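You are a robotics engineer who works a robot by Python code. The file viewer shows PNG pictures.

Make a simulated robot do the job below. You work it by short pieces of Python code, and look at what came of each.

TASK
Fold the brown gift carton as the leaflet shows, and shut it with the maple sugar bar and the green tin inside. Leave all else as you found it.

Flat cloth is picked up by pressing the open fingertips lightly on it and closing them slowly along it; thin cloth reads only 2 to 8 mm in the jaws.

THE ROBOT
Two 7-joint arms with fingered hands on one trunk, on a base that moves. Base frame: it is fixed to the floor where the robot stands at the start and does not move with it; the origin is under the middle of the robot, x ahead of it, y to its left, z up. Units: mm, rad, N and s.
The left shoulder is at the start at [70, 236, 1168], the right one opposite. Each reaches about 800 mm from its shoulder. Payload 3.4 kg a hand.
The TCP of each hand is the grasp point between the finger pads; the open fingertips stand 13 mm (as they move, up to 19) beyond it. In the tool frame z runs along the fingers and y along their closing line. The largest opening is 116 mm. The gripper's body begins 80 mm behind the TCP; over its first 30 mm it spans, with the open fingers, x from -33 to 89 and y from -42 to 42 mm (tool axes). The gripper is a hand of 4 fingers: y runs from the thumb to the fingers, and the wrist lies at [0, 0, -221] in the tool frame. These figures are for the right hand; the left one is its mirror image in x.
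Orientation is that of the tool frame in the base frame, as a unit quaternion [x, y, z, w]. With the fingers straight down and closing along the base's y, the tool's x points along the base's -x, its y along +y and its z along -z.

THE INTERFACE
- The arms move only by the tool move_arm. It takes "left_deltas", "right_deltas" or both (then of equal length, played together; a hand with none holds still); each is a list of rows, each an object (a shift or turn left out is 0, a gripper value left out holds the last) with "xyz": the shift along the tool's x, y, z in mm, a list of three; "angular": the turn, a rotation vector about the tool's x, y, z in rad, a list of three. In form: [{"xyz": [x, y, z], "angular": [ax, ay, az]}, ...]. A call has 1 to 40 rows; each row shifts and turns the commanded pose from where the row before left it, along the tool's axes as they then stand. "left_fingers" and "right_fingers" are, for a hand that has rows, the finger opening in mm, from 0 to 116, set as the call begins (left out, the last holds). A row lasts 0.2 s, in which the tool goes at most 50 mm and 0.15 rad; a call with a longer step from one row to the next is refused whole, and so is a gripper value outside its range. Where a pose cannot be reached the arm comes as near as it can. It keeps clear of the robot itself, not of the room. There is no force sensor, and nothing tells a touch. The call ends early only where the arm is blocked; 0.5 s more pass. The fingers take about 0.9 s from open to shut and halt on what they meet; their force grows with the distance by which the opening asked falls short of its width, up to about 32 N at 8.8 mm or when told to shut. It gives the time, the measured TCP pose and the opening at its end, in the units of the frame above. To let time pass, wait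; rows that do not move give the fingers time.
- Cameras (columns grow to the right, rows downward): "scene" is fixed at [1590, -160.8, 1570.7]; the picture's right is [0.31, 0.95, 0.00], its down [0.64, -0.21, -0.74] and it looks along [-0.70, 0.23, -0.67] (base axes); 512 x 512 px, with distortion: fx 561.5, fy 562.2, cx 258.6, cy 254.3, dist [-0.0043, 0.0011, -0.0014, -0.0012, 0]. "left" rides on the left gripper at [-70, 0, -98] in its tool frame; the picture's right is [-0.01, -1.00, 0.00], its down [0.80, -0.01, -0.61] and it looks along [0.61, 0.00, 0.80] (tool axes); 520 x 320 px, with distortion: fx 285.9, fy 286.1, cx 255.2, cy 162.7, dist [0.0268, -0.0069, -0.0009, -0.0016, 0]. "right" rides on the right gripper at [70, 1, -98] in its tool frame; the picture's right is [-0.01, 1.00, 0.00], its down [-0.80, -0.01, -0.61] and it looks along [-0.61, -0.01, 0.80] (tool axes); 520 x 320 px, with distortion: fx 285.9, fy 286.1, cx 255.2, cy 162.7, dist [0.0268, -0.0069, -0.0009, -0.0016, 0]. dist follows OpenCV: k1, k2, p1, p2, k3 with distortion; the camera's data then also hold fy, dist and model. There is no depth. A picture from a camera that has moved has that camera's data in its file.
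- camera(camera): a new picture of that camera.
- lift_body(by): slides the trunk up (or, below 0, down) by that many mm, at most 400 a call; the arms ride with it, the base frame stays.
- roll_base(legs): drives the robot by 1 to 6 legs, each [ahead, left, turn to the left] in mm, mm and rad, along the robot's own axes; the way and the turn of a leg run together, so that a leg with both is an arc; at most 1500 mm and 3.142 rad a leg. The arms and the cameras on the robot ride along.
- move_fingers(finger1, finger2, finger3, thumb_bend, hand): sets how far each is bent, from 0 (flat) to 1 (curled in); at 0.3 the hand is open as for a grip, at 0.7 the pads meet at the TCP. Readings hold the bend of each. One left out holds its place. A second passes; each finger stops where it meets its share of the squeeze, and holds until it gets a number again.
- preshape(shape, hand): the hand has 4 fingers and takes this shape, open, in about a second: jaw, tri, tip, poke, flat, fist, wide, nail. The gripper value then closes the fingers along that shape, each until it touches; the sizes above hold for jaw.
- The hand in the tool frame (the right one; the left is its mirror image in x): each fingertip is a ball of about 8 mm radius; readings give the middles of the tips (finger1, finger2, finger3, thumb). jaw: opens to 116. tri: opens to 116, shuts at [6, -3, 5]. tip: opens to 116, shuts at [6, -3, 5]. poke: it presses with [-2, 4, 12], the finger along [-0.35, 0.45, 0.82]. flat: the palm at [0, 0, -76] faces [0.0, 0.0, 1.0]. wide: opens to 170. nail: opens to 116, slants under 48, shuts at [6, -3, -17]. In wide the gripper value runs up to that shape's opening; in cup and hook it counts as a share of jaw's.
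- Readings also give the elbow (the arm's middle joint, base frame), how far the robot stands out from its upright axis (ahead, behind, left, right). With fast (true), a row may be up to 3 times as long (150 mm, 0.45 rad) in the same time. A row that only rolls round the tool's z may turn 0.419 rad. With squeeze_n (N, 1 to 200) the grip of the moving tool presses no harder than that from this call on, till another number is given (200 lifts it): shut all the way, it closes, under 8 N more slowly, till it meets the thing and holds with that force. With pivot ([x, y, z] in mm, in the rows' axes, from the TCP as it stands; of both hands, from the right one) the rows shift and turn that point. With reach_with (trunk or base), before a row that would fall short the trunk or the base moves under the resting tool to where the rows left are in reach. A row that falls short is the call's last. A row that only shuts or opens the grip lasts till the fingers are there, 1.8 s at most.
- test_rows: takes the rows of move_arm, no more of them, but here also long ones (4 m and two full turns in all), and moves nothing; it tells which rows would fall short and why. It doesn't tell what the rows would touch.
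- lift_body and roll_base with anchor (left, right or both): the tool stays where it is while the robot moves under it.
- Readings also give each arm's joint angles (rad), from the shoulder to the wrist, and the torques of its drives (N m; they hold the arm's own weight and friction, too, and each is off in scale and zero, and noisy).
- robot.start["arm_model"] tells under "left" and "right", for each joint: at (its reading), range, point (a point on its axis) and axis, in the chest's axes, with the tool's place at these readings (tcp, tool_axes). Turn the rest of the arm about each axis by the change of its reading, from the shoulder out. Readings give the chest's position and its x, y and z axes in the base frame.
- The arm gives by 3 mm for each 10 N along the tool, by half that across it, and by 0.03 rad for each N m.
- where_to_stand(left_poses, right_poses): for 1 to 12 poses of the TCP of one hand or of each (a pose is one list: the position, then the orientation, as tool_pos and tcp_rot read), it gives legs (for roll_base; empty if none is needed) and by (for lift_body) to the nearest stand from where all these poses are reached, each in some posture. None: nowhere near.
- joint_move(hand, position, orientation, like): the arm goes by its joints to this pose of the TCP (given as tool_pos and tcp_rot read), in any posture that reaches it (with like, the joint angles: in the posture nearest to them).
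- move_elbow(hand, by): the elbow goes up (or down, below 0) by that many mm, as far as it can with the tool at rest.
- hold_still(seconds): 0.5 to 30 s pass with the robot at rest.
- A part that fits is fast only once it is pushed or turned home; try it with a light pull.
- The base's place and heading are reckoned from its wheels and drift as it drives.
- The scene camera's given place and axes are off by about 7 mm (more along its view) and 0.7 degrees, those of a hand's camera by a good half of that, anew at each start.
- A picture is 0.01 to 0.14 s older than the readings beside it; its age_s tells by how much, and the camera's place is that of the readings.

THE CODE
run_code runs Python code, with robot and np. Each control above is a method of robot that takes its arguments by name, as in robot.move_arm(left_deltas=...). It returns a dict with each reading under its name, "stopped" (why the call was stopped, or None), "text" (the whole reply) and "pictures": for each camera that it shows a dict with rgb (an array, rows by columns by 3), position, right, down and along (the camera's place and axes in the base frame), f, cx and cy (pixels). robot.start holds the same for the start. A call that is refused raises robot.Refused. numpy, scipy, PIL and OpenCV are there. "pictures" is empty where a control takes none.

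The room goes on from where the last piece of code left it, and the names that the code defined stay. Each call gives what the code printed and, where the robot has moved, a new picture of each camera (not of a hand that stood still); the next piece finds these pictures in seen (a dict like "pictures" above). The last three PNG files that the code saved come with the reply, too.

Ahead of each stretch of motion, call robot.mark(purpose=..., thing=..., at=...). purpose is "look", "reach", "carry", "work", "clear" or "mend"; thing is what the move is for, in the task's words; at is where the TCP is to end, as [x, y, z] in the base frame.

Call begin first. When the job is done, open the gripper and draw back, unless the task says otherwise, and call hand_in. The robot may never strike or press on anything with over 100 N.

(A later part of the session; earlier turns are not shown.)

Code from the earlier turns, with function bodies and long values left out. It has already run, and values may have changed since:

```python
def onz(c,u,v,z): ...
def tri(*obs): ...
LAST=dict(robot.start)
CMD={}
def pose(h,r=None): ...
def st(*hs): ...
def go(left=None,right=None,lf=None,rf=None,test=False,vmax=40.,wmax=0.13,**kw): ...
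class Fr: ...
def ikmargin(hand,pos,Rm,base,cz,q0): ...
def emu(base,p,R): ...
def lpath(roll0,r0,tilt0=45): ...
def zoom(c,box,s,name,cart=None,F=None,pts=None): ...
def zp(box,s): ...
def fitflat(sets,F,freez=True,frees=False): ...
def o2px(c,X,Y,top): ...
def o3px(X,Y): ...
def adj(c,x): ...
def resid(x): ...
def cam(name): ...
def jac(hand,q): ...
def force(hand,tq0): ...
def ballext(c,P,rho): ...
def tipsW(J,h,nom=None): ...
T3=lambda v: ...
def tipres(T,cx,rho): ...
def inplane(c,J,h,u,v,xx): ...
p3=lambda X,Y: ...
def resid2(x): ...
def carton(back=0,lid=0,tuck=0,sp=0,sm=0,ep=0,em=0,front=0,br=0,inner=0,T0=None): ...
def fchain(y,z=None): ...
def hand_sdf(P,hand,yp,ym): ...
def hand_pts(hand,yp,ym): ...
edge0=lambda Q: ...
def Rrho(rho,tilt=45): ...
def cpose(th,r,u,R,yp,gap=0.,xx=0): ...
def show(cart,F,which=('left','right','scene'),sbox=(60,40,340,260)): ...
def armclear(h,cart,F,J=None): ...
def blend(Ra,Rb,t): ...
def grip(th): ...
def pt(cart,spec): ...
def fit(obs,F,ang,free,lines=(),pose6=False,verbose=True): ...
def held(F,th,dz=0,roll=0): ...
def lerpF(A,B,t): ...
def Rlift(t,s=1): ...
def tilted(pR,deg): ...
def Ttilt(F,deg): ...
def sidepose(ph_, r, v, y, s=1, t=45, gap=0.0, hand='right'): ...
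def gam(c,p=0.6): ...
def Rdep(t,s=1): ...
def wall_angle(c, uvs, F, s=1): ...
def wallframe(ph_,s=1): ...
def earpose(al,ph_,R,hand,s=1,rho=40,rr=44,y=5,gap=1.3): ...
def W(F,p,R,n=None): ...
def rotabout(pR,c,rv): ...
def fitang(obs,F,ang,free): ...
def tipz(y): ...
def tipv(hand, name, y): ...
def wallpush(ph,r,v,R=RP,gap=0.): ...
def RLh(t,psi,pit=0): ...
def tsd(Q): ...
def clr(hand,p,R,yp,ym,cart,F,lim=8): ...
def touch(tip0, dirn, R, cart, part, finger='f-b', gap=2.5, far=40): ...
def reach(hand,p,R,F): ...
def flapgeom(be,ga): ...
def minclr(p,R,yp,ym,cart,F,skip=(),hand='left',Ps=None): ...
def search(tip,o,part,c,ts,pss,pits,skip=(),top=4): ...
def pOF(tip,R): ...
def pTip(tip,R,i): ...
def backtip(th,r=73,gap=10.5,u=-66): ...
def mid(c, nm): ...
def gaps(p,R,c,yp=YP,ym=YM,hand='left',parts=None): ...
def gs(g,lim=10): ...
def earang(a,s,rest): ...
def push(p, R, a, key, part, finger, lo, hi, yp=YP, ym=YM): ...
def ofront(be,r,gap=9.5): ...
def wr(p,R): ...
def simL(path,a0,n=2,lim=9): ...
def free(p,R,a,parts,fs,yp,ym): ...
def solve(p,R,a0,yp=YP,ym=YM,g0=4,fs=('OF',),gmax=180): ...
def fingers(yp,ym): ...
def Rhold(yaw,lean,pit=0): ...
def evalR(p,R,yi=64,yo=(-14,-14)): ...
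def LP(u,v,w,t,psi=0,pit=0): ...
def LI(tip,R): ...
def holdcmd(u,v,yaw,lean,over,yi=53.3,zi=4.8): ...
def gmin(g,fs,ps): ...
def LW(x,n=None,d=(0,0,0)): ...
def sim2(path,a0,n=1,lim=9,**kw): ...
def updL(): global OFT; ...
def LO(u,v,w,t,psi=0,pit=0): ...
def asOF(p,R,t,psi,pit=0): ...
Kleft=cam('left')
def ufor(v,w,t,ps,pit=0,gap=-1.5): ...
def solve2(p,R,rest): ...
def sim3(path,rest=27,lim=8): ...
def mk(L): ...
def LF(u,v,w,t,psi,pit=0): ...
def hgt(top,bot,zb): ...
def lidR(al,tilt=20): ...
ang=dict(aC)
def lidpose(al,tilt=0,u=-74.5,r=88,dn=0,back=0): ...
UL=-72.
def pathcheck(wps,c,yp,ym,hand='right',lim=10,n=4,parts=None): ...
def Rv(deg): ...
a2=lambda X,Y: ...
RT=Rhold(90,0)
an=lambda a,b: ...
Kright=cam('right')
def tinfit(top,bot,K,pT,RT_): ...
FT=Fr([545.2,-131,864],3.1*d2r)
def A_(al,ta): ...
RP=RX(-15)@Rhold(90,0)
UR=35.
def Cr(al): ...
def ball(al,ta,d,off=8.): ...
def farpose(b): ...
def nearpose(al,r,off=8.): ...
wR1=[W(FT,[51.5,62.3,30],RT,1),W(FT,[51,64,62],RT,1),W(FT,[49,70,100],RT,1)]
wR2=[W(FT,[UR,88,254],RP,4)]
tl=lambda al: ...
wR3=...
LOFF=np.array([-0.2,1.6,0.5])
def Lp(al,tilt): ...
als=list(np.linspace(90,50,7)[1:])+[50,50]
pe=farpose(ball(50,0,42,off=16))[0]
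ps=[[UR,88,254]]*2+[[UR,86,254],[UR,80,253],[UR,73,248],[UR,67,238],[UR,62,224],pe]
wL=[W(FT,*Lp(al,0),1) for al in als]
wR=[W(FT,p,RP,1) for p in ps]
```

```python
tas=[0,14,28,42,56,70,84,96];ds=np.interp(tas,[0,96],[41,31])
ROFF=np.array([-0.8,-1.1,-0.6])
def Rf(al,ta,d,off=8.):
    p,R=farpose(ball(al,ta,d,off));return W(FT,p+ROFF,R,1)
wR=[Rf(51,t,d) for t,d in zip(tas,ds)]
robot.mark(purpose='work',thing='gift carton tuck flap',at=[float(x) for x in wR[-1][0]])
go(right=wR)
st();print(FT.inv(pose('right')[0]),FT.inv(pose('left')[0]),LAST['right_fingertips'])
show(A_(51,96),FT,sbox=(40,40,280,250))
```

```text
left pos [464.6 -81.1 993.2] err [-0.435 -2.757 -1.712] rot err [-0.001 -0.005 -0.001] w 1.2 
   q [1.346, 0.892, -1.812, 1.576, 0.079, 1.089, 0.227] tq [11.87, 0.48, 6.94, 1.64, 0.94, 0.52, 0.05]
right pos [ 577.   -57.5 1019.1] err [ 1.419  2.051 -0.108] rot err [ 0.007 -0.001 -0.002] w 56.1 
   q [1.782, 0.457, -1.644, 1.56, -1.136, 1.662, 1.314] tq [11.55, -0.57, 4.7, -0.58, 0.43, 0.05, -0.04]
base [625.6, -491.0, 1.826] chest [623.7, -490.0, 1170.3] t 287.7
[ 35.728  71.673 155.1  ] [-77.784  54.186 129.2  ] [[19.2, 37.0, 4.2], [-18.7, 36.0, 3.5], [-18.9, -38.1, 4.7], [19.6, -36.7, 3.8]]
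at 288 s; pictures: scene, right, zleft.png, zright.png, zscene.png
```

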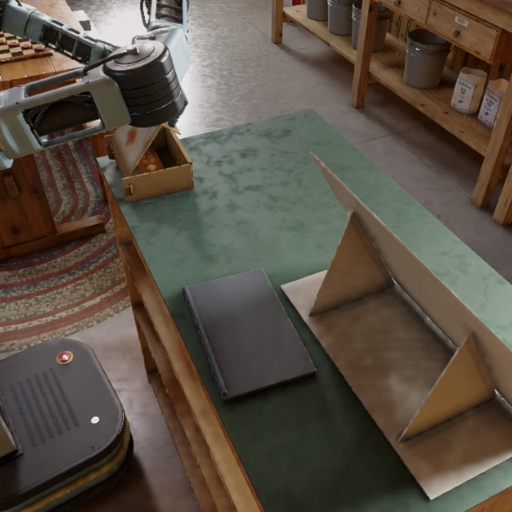

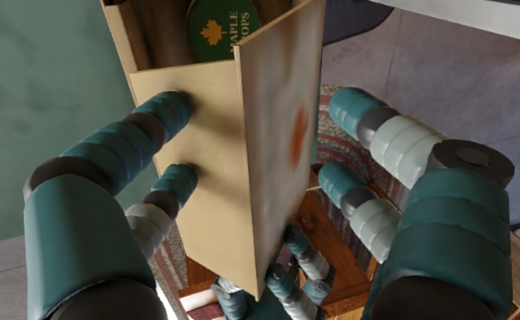

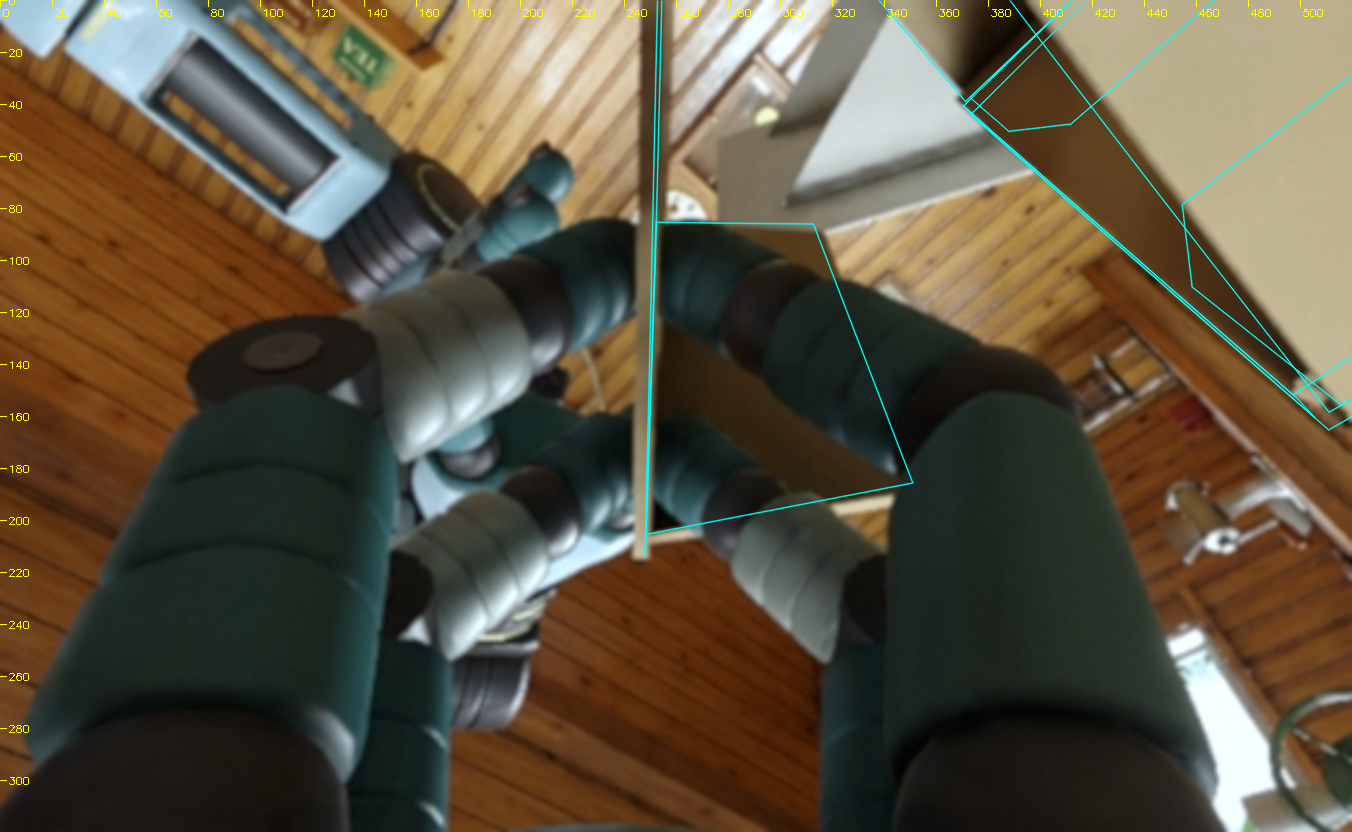

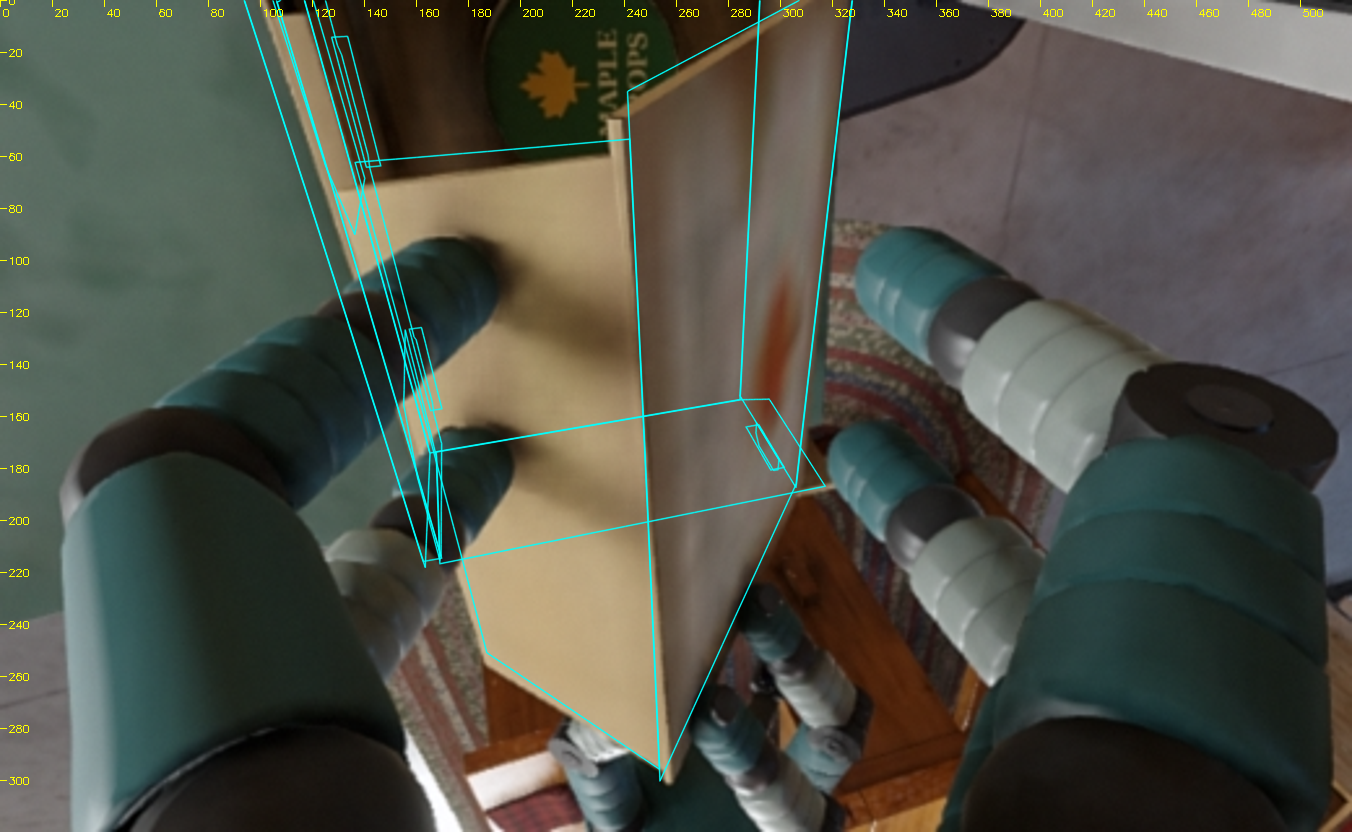

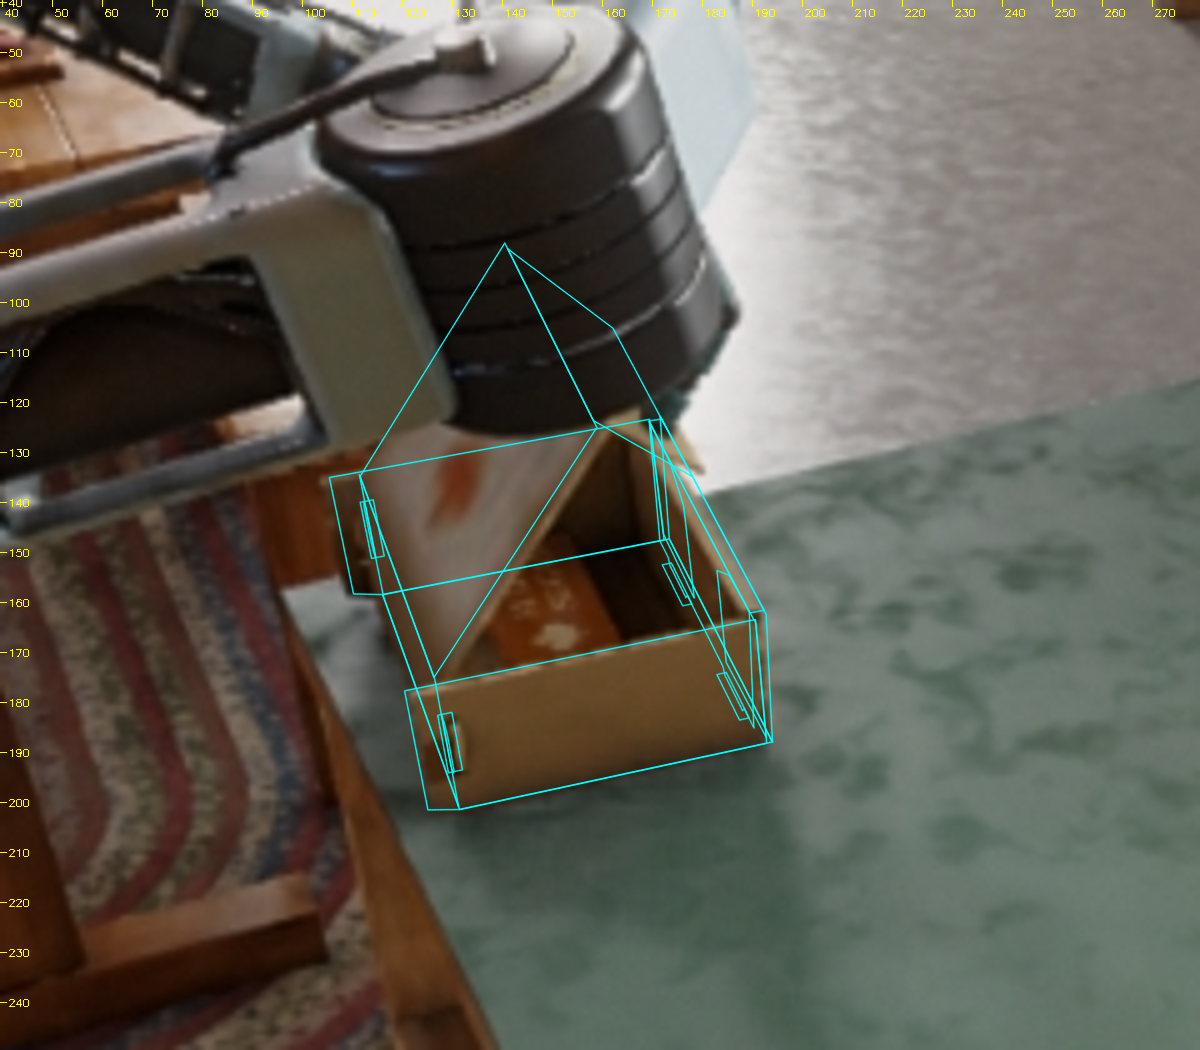

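```python
LOFF=np.array([0.2,1.9,0.7])
als=[46,42,38,34,30];tls=[3,6,9,12,15];tas=[99,102,105,107,109];ds=[30.5,30,29.5,29,28.5]
wL=[W(FT,*Lp(a,t),1) for a,t in zip(als,tls)];wR=[Rf(a+.5,t,d) for a,t,d in zip(als,tas,ds)]
robot.mark(purpose='work',thing='gift carton lid',at=[float(x) for x in wR[-1][0]])
go(left=wL,right=wR)
st();print(FT.inv(pose('right')[0]),FT.inv(pose('left')[0]),lidpose(30,15,u=UL)[0],LAST['right_fingertips'],LAST['left_fingertips'])
show(A_(30.5,107),FT,sbox=(40,40,280,250))
```

```text
left pos [465.3 -61.9 972.6] err [ 0.739 -2.858 -0.221] rot err [ 0.001 -0.009 -0.007] w 1.7 
   q [1.513, 0.916, -1.955, 1.679, 0.0, 0.834, 0.654] tq [11.22, 0.41, 6.76, 1.11, 0.77, -0.14, 0.12]
right pos [575.7 -41.  975.5] err [ 0.905  4.054 -0.477] rot err [ 0.003 -0.001 -0.003] w 55.7 
   q [1.71, 0.443, -1.686, 1.51, -1.199, 1.602, 1.26] tq [12.1, -0.3, 5.0, 0.39, 0.69, -0.01, -0.13]
base [625.6, -491.0, 1.826] chest [623.7, -490.0, 1170.3] t 289.4
[ 35.322  88.219 111.5  ] [-76.046  73.32  108.6  ] [-76.83   74.313 108.121] [[19.2, 37.0, 4.2], [-18.7, 36.0, 3.5], [-19.2, -35.5, 5.4], [19.6, -36.7, 3.8]] [[-19.3, 5.4, 2.8], [19.7, 4.8, 2.7], [18.8, -6.3, 4.5], [-18.4, -6.5, 3.4]]
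at 289 s; pictures: scene, right, left, zleft.png, zright.png, zscene.png
```

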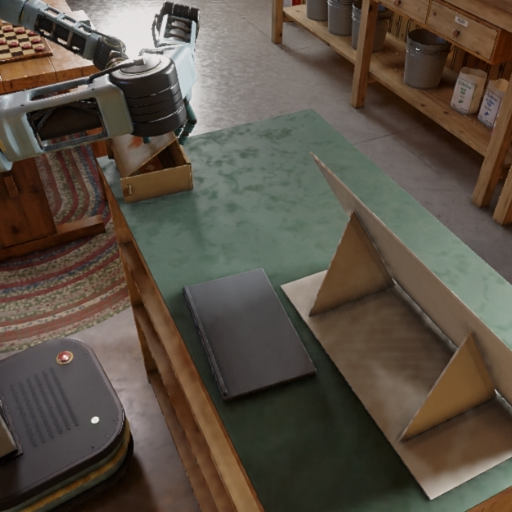

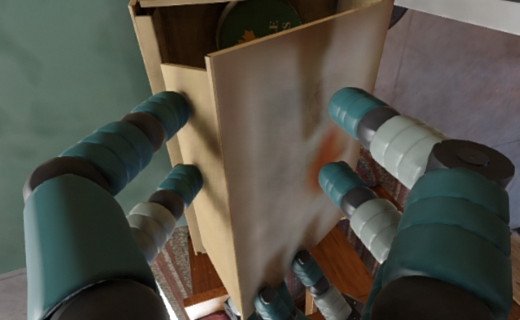

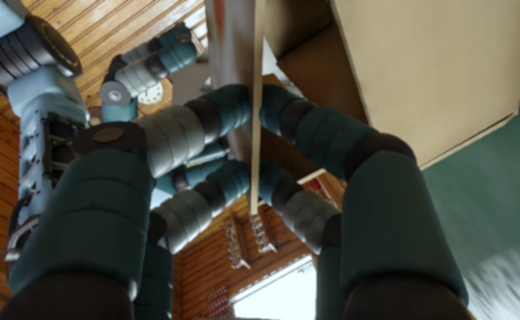

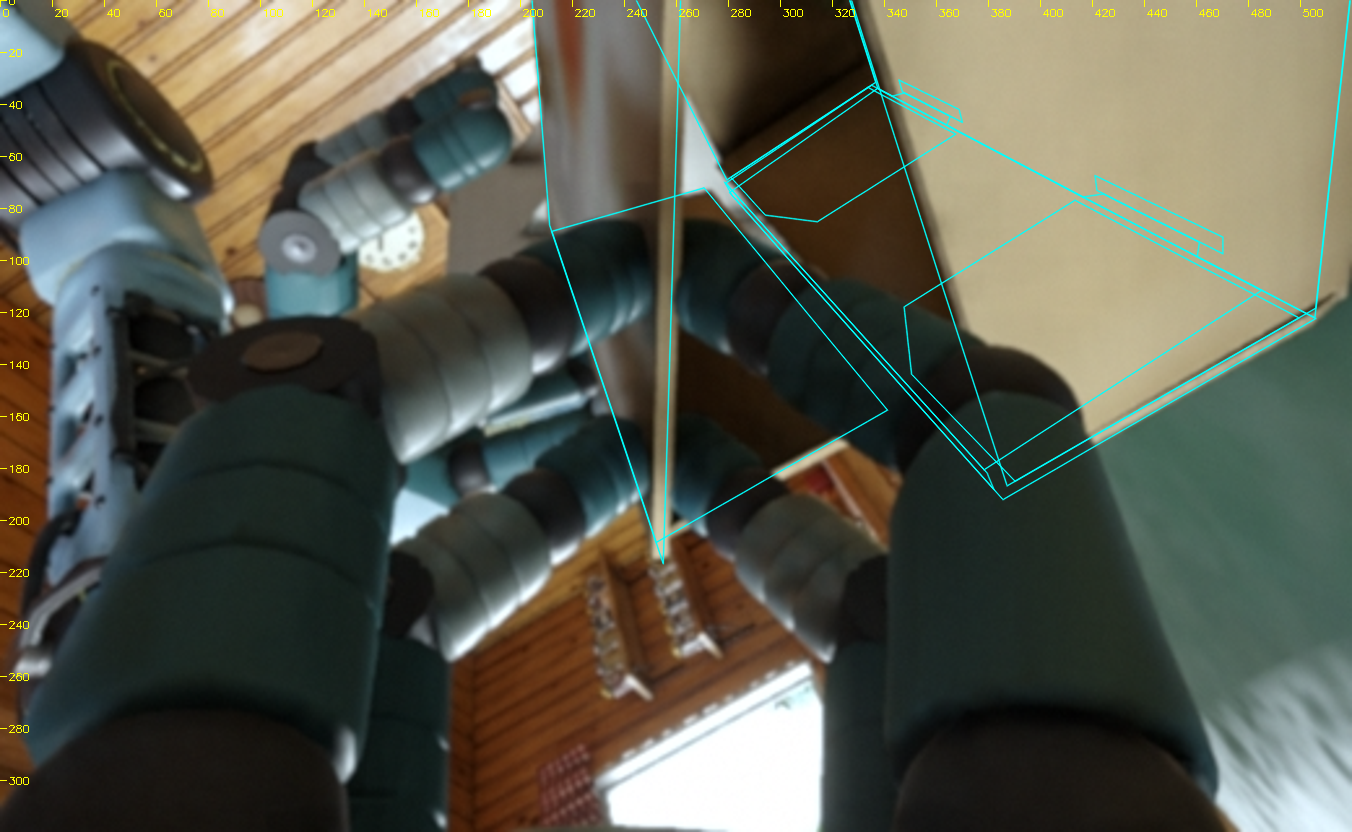

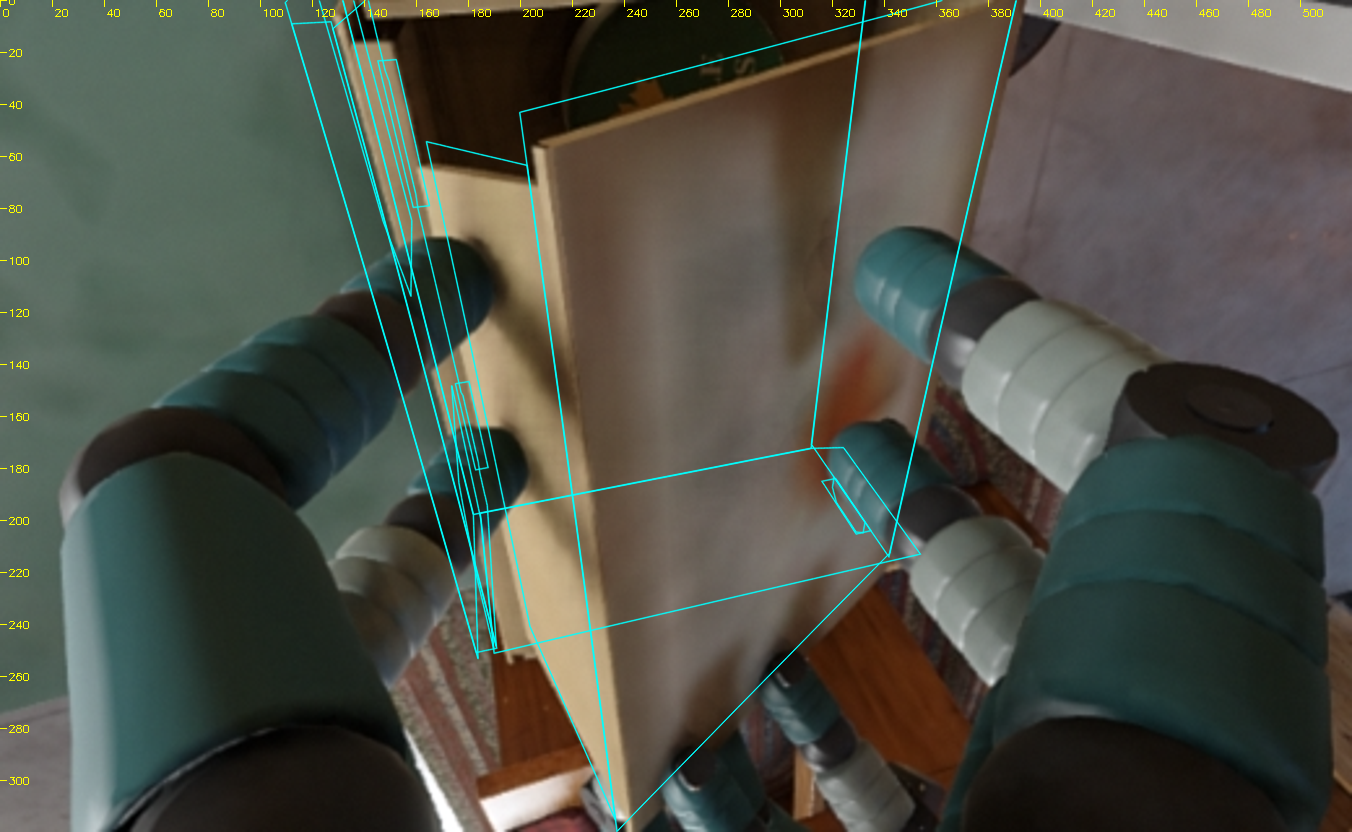

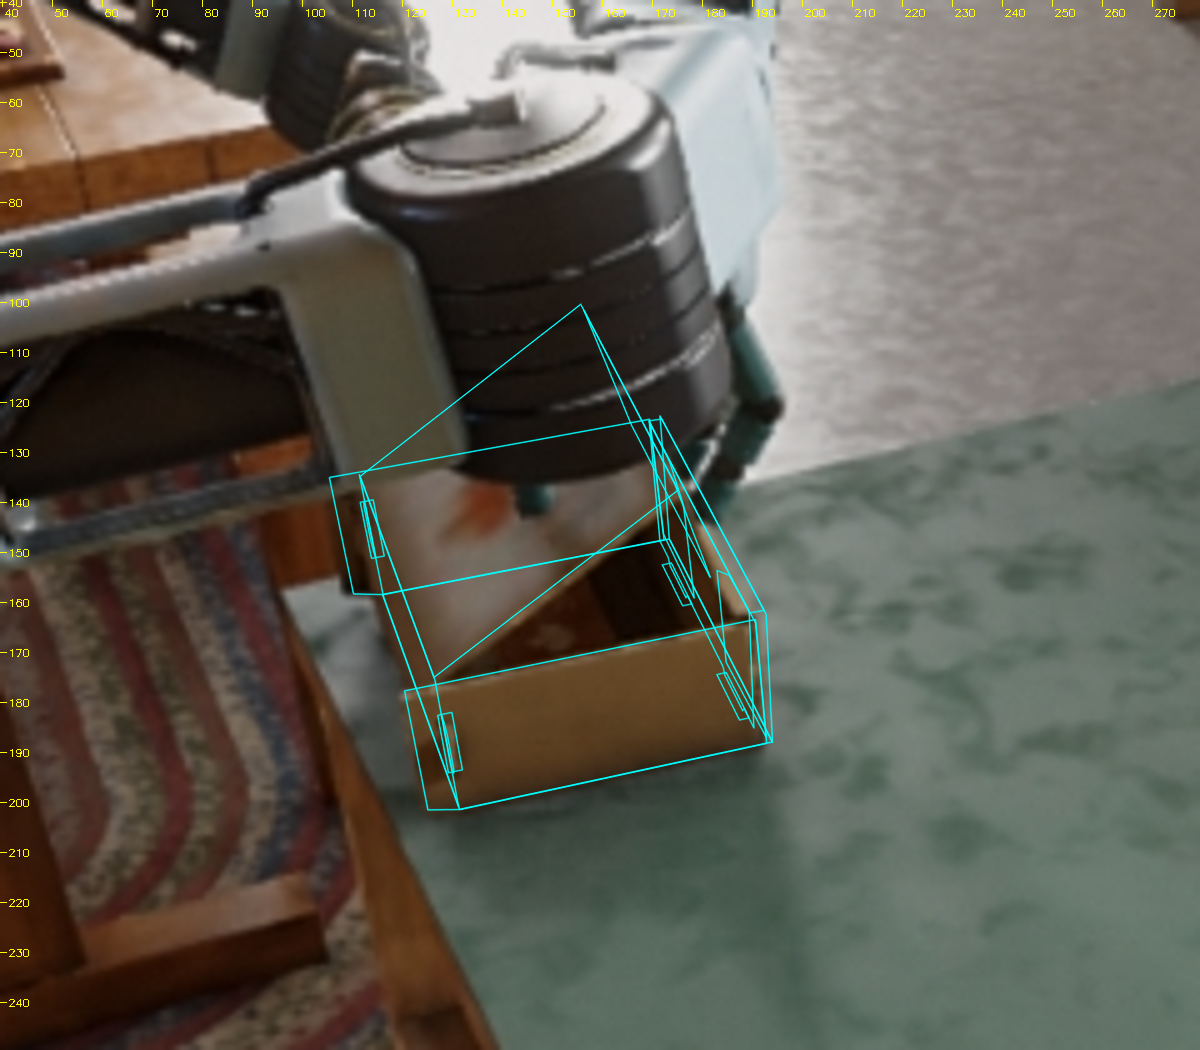

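```python
zoom(gam(Kright,.7),(115,0,235,110),9,'zr2.png')
zoom(gam(Kright,.7),(160,190,260,320),8,'zr3.png')
zoom(gam(Kleft,.6),(250,40,370,200),7,'zl2.png');
```

```text
at 289 s; pictures: zr2.png, zr3.png, zl2.png
```

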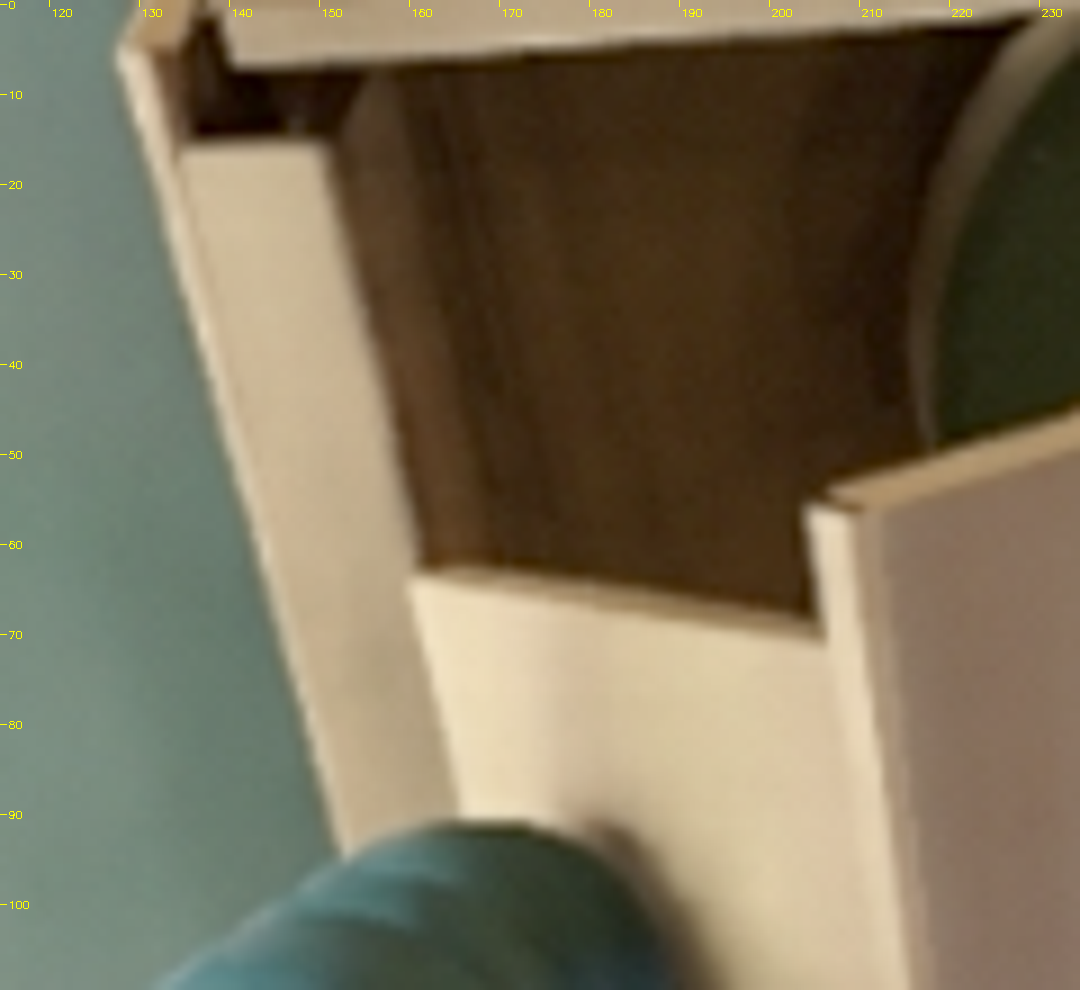

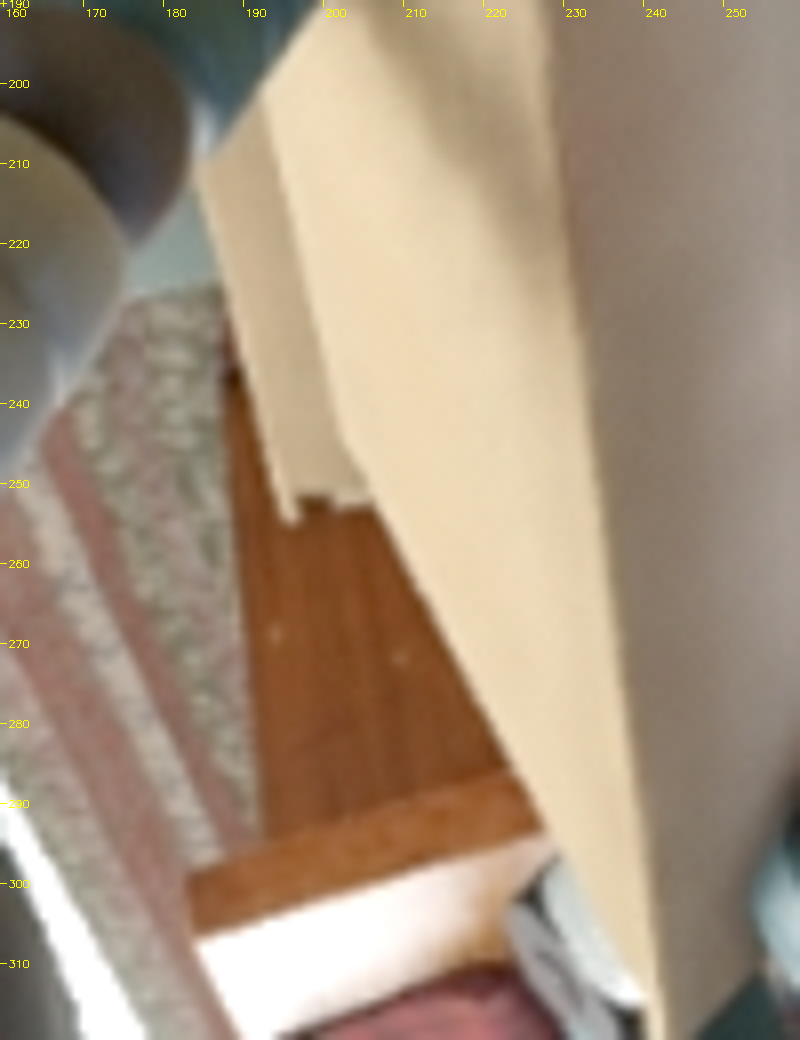

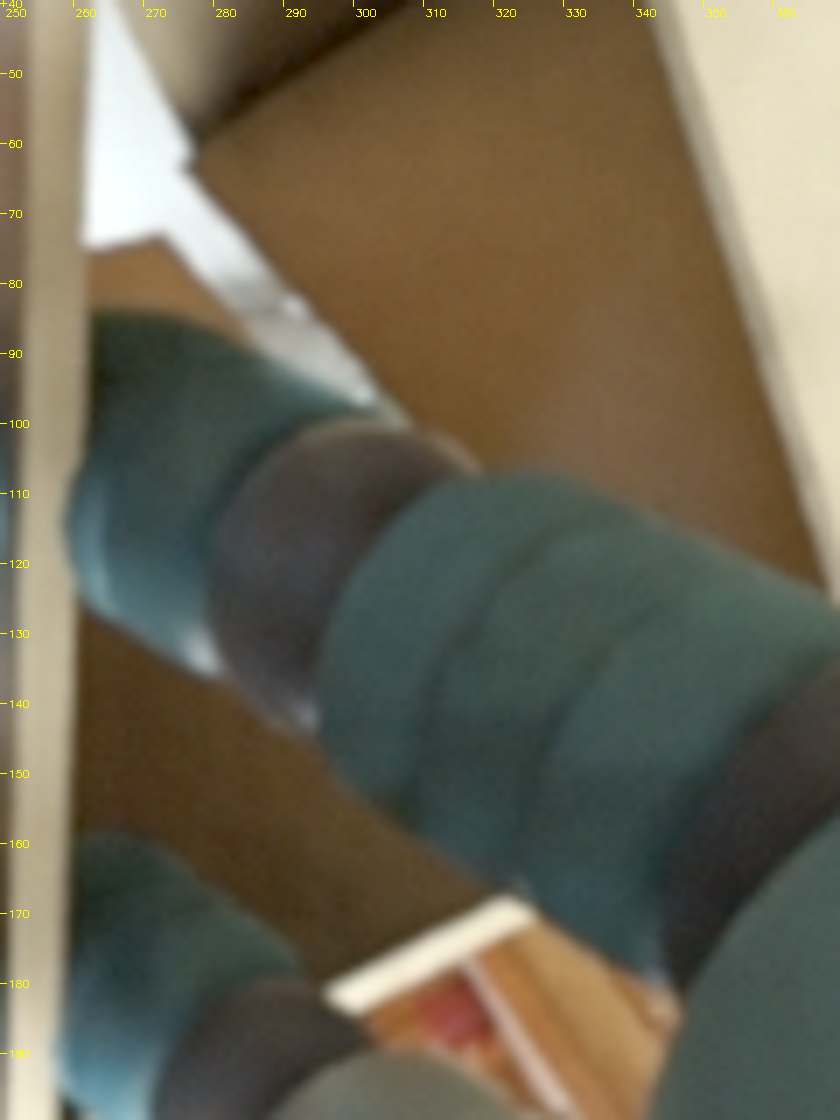

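```python
e_=zp((115,0),9);f_=zp((160,190),8)
def uvw(K,q,w): return np.round(FT.inv(onz(K,*q,864+w)),1).tolist()
print('inner top',uvw(Kright,e_(325,143),65.5),uvw(Kright,e_(418,568),65.5))
print('outer top',uvw(Kright,e_(116,52),64),uvw(Kright,e_(342,855),64),uvw(Kright,f_(196,180),64),uvw(Kright,f_(283,522),64))
for w in(70,73,76): print('tuck tip',w,uvw(Kright,e_(410,582),w),uvw(Kright,f_(343,437),w))
for w in(123,126,129): print('lid corner',w,uvw(Kright,e_(857,513),w),uvw(Kright,f_(660,1035),w))
g_=zp((250,40),7)
print('tip u+',[np.round(FT.inv(tri((Kright,*e_(430,575)),(Kleft,*g_(165,232)))[0]),1)],tri((Kright,*e_(430,575)),(Kleft,*g_(165,232)))[1])
print('bridge u+',[np.round(FT.inv(tri((Kright,*e_(325,143)),(Kleft,*g_(178,165)))[0]),1)],tri((Kright,*e_(325,143)),(Kleft,*g_(178,165)))[1])
print([np.round(FT.inv(t),1) for t in tipsW(LAST,'right')],FT.inv(Kright['position']))
```

```text
inner top [79.9, 120.7, 65.5] [59.8, 120.9, 65.5]
outer top [84.0, 129.1, 64.0] [44.2, 128.5, 64.0] [-42.2, 127.7, 64.0] [-91.0, 127.6, 64.0]
tuck tip 70 [60.5, 121.2, 70.0] [-72.9, 119.9, 70.0]
tuck tip 73 [61.4, 121.0, 73.0] [-69.1, 119.7, 73.0]
tuck tip 76 [62.3, 120.8, 76.0] [-65.4, 119.6, 76.0]
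lid corner 123 [77.4, 103.3, 123.0] [-88.4, 102.5, 123.0]
lid corner 126 [78.2, 103.6, 126.0] [-81.8, 102.8, 126.0]
lid corner 129 [79.1, 103.9, 129.0] [-75.3, 103.1, 129.0]
tip u+ [array([ 61.5, 119.5,  71.4])] [0.6, 0.6]
bridge u+ [array([ 79.7, 120.8,  64. ])] [0.0, 0.0]
[array([ 54.4,  51.3, 116.9]), array([ 16.5,  52.6, 117.3]), array([ 16.3, 121.2,  97.2]), array([ 55.1, 122.7,  98.5])] [103.287 112.186 210.862]
at 289 s; pictures: none, as the robot has not moved
```

```python
p0=FT.inv(CMD['right'][0]);print(p0)
go(left=[W(FT,*Lp(29.5,15),1),W(FT,*Lp(28.3,15),1)],right=[W(FT,p0+[0,-2.4,-1.5],RP,1),W(FT,p0+[0,-2.6,-3.8],RP,1)])
st();print(FT.inv(pose('right')[0]),FT.inv(pose('left')[0]),LAST['right_fingertips'],LAST['left_fingertips'])
Kright=cam('right');Kleft=cam('left')
zoom(gam(Kright,.7),(115,0,235,110),9,'zr2.png')
zoom(gam(Kright,.7),(160,190,260,320),8,'zr3.png');
```

```text
[ 34.2    84.219 111.977]
left pos [464.2 -60.6 969.9] err [-0.29  -2.861 -0.659] rot err [-0.    -0.005 -0.005] w 1.8 
   q [1.529, 0.899, -1.983, 1.663, 0.016, 0.841, 0.668] tq [12.4, -0.39, 6.99, 0.76, 0.72, -0.2, 0.09]
right pos [575.5 -44.3 971.2] err [ 0.564  3.351 -0.977] rot err [ 0.003 -0.003 -0.003] w 55.5 
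   q [1.714, 0.445, -1.709, 1.524, -1.196, 1.58, 1.262] tq [12.47, -0.51, 5.24, 0.44, 0.82, 0.03, -0.09]
base [625.6, -491.0, 1.826] chest [624.0, -490.3, 1172.4] t 290.4
[ 34.944  84.935 107.2  ] [-77.074  74.677 105.9  ] [[19.2, 37.0, 4.2], [-18.7, 36.0, 3.5], [-19.5, -36.5, 4.1], [19.6, -36.7, 3.8]] [[-19.3, 5.4, 2.8], [19.7, 4.8, 2.7], [18.8, -6.3, 4.5], [-18.4, -6.5, 3.4]]
at 291 s; pictures: scene, right, zr2.png, zr3.png
```

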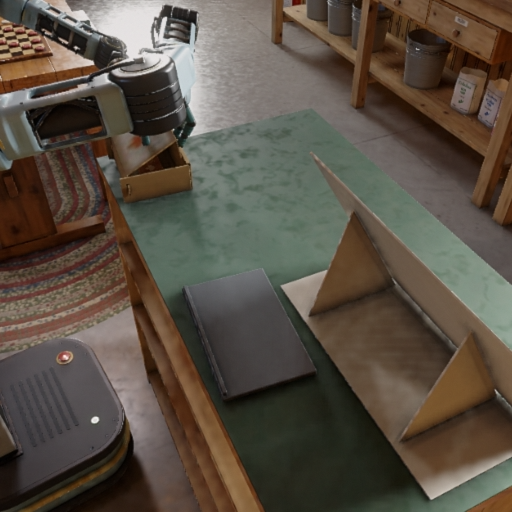

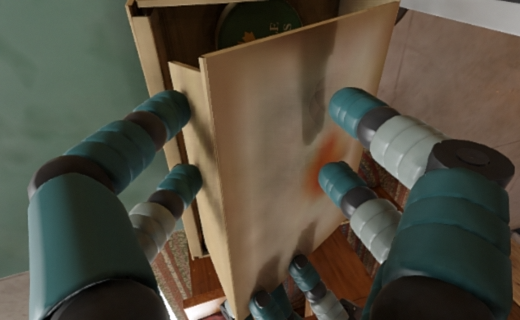

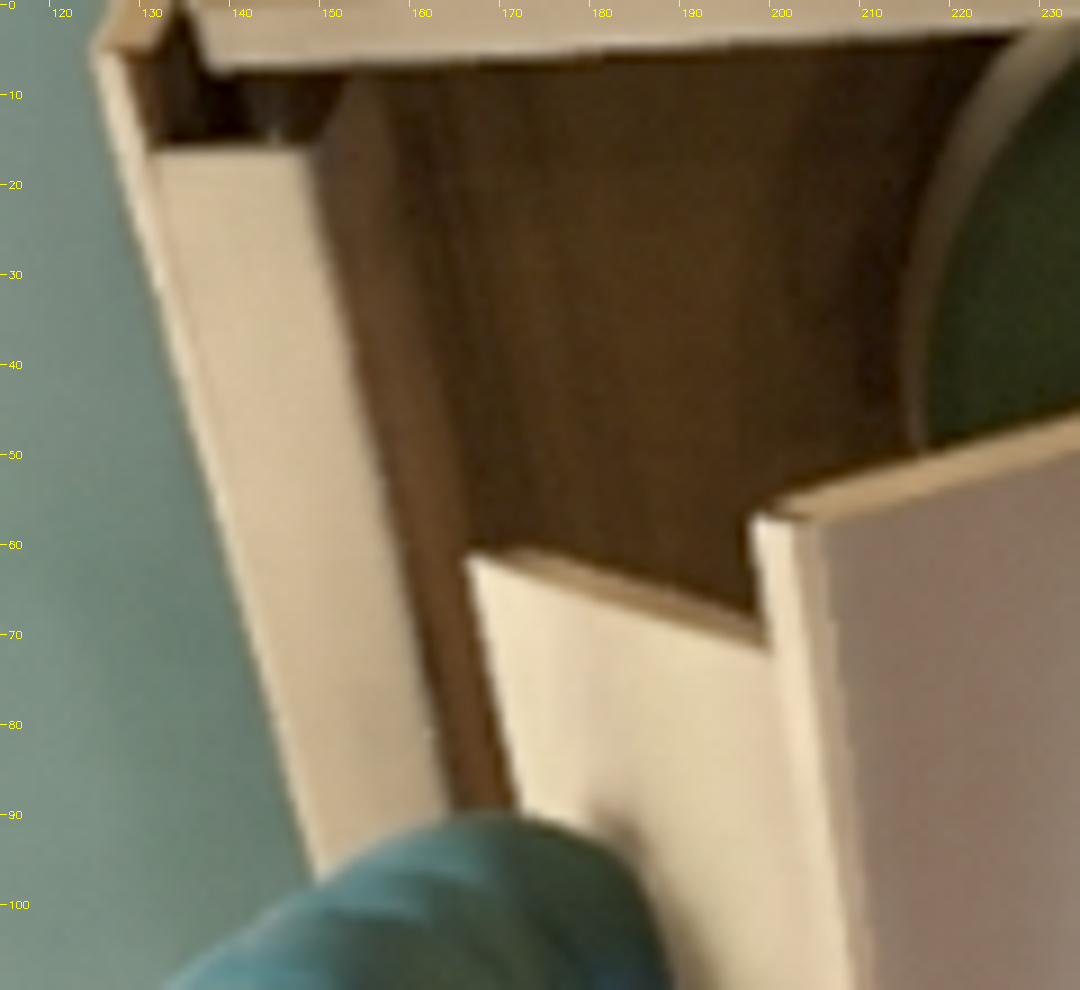

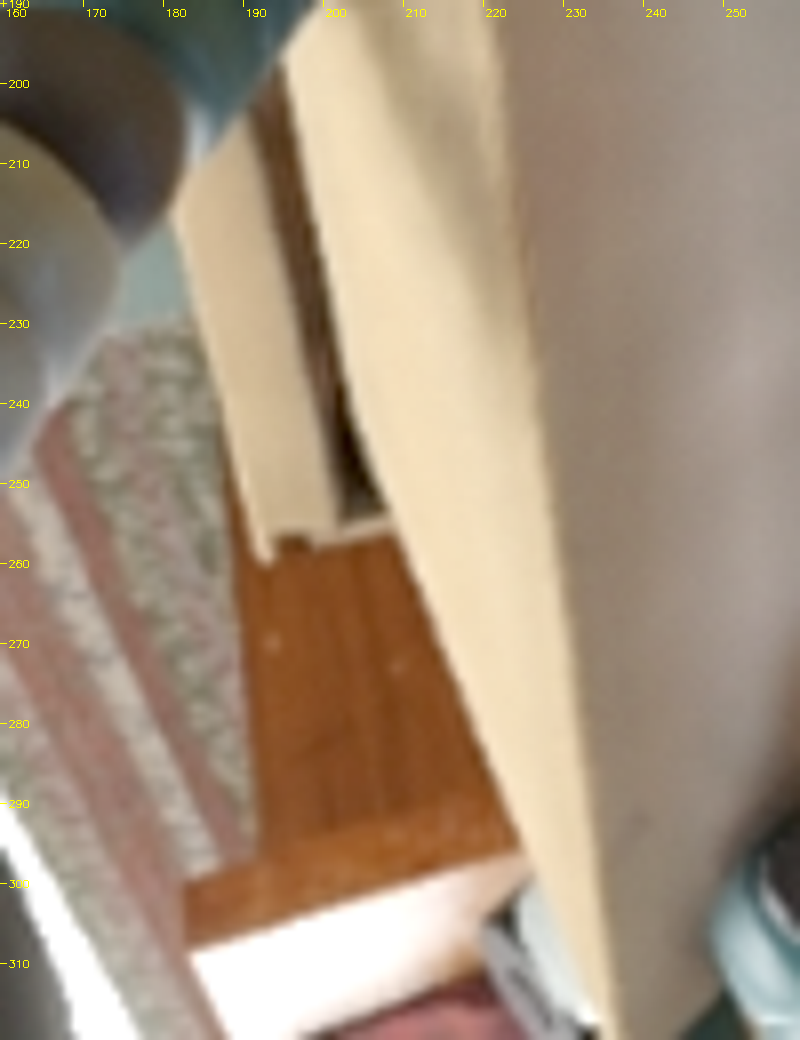

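```python
p0=FT.inv(CMD['right'][0])
go(left=[W(FT,*Lp(25.7,15.5),1),W(FT,*Lp(23.1,16.3),1),W(FT,*Lp(20.5,17),1)],
   right=[W(FT,p0+[0,1.5,-4.0],RP,1),W(FT,p0+[0,3.1,-8],RP,1),W(FT,p0+[0,4.7,-12],RP,1)])
st();print(FT.inv(pose('right')[0]),FT.inv(pose('left')[0]),LAST['right_fingertips'],LAST['left_fingertips'])
FT2=Fr(FT.p([-1.5,-4.5,0]),FT.a)
show(A_(20.5,105),FT2,sbox=(40,40,280,250))
```

```text
left pos [464.6 -54.9 958.6] err [ 0.334 -2.203 -1.288] rot err [ 0.005 -0.011 -0.008] w 1.8 
   q [1.557, 0.855, -2.028, 1.614, 0.012, 0.859, 0.803] tq [11.87, -0.07, 5.63, 0.32, 0.46, -0.36, 0.28]
right pos [575.4 -40.4 958.1] err [ 0.718  2.558 -2.077] rot err [-0.001 -0.003  0.001] w 55.5 
   q [1.689, 0.436, -1.721, 1.501, -1.21, 1.562, 1.241] tq [12.98, 0.0, 5.65, 0.29, 0.63, 0.11, -0.12]
base [625.6, -491.0, 1.826] chest [624.2, -490.3, 1172.4] t 291.7
[35.055 88.834 94.1  ] [-76.367  80.347  94.6  ] [[19.2, 37.0, 4.2], [-18.7, 36.0, 3.5], [-19.5, -36.5, 4.1], [18.0, -36.0, 4.7]] [[-19.3, 5.4, 2.8], [18.9, 5.5, 3.4], [18.8, -6.3, 4.5], [-18.4, -6.5, 3.4]]
at 292 s; pictures: scene, right, left, zleft.png, zright.png, zscene.png
```

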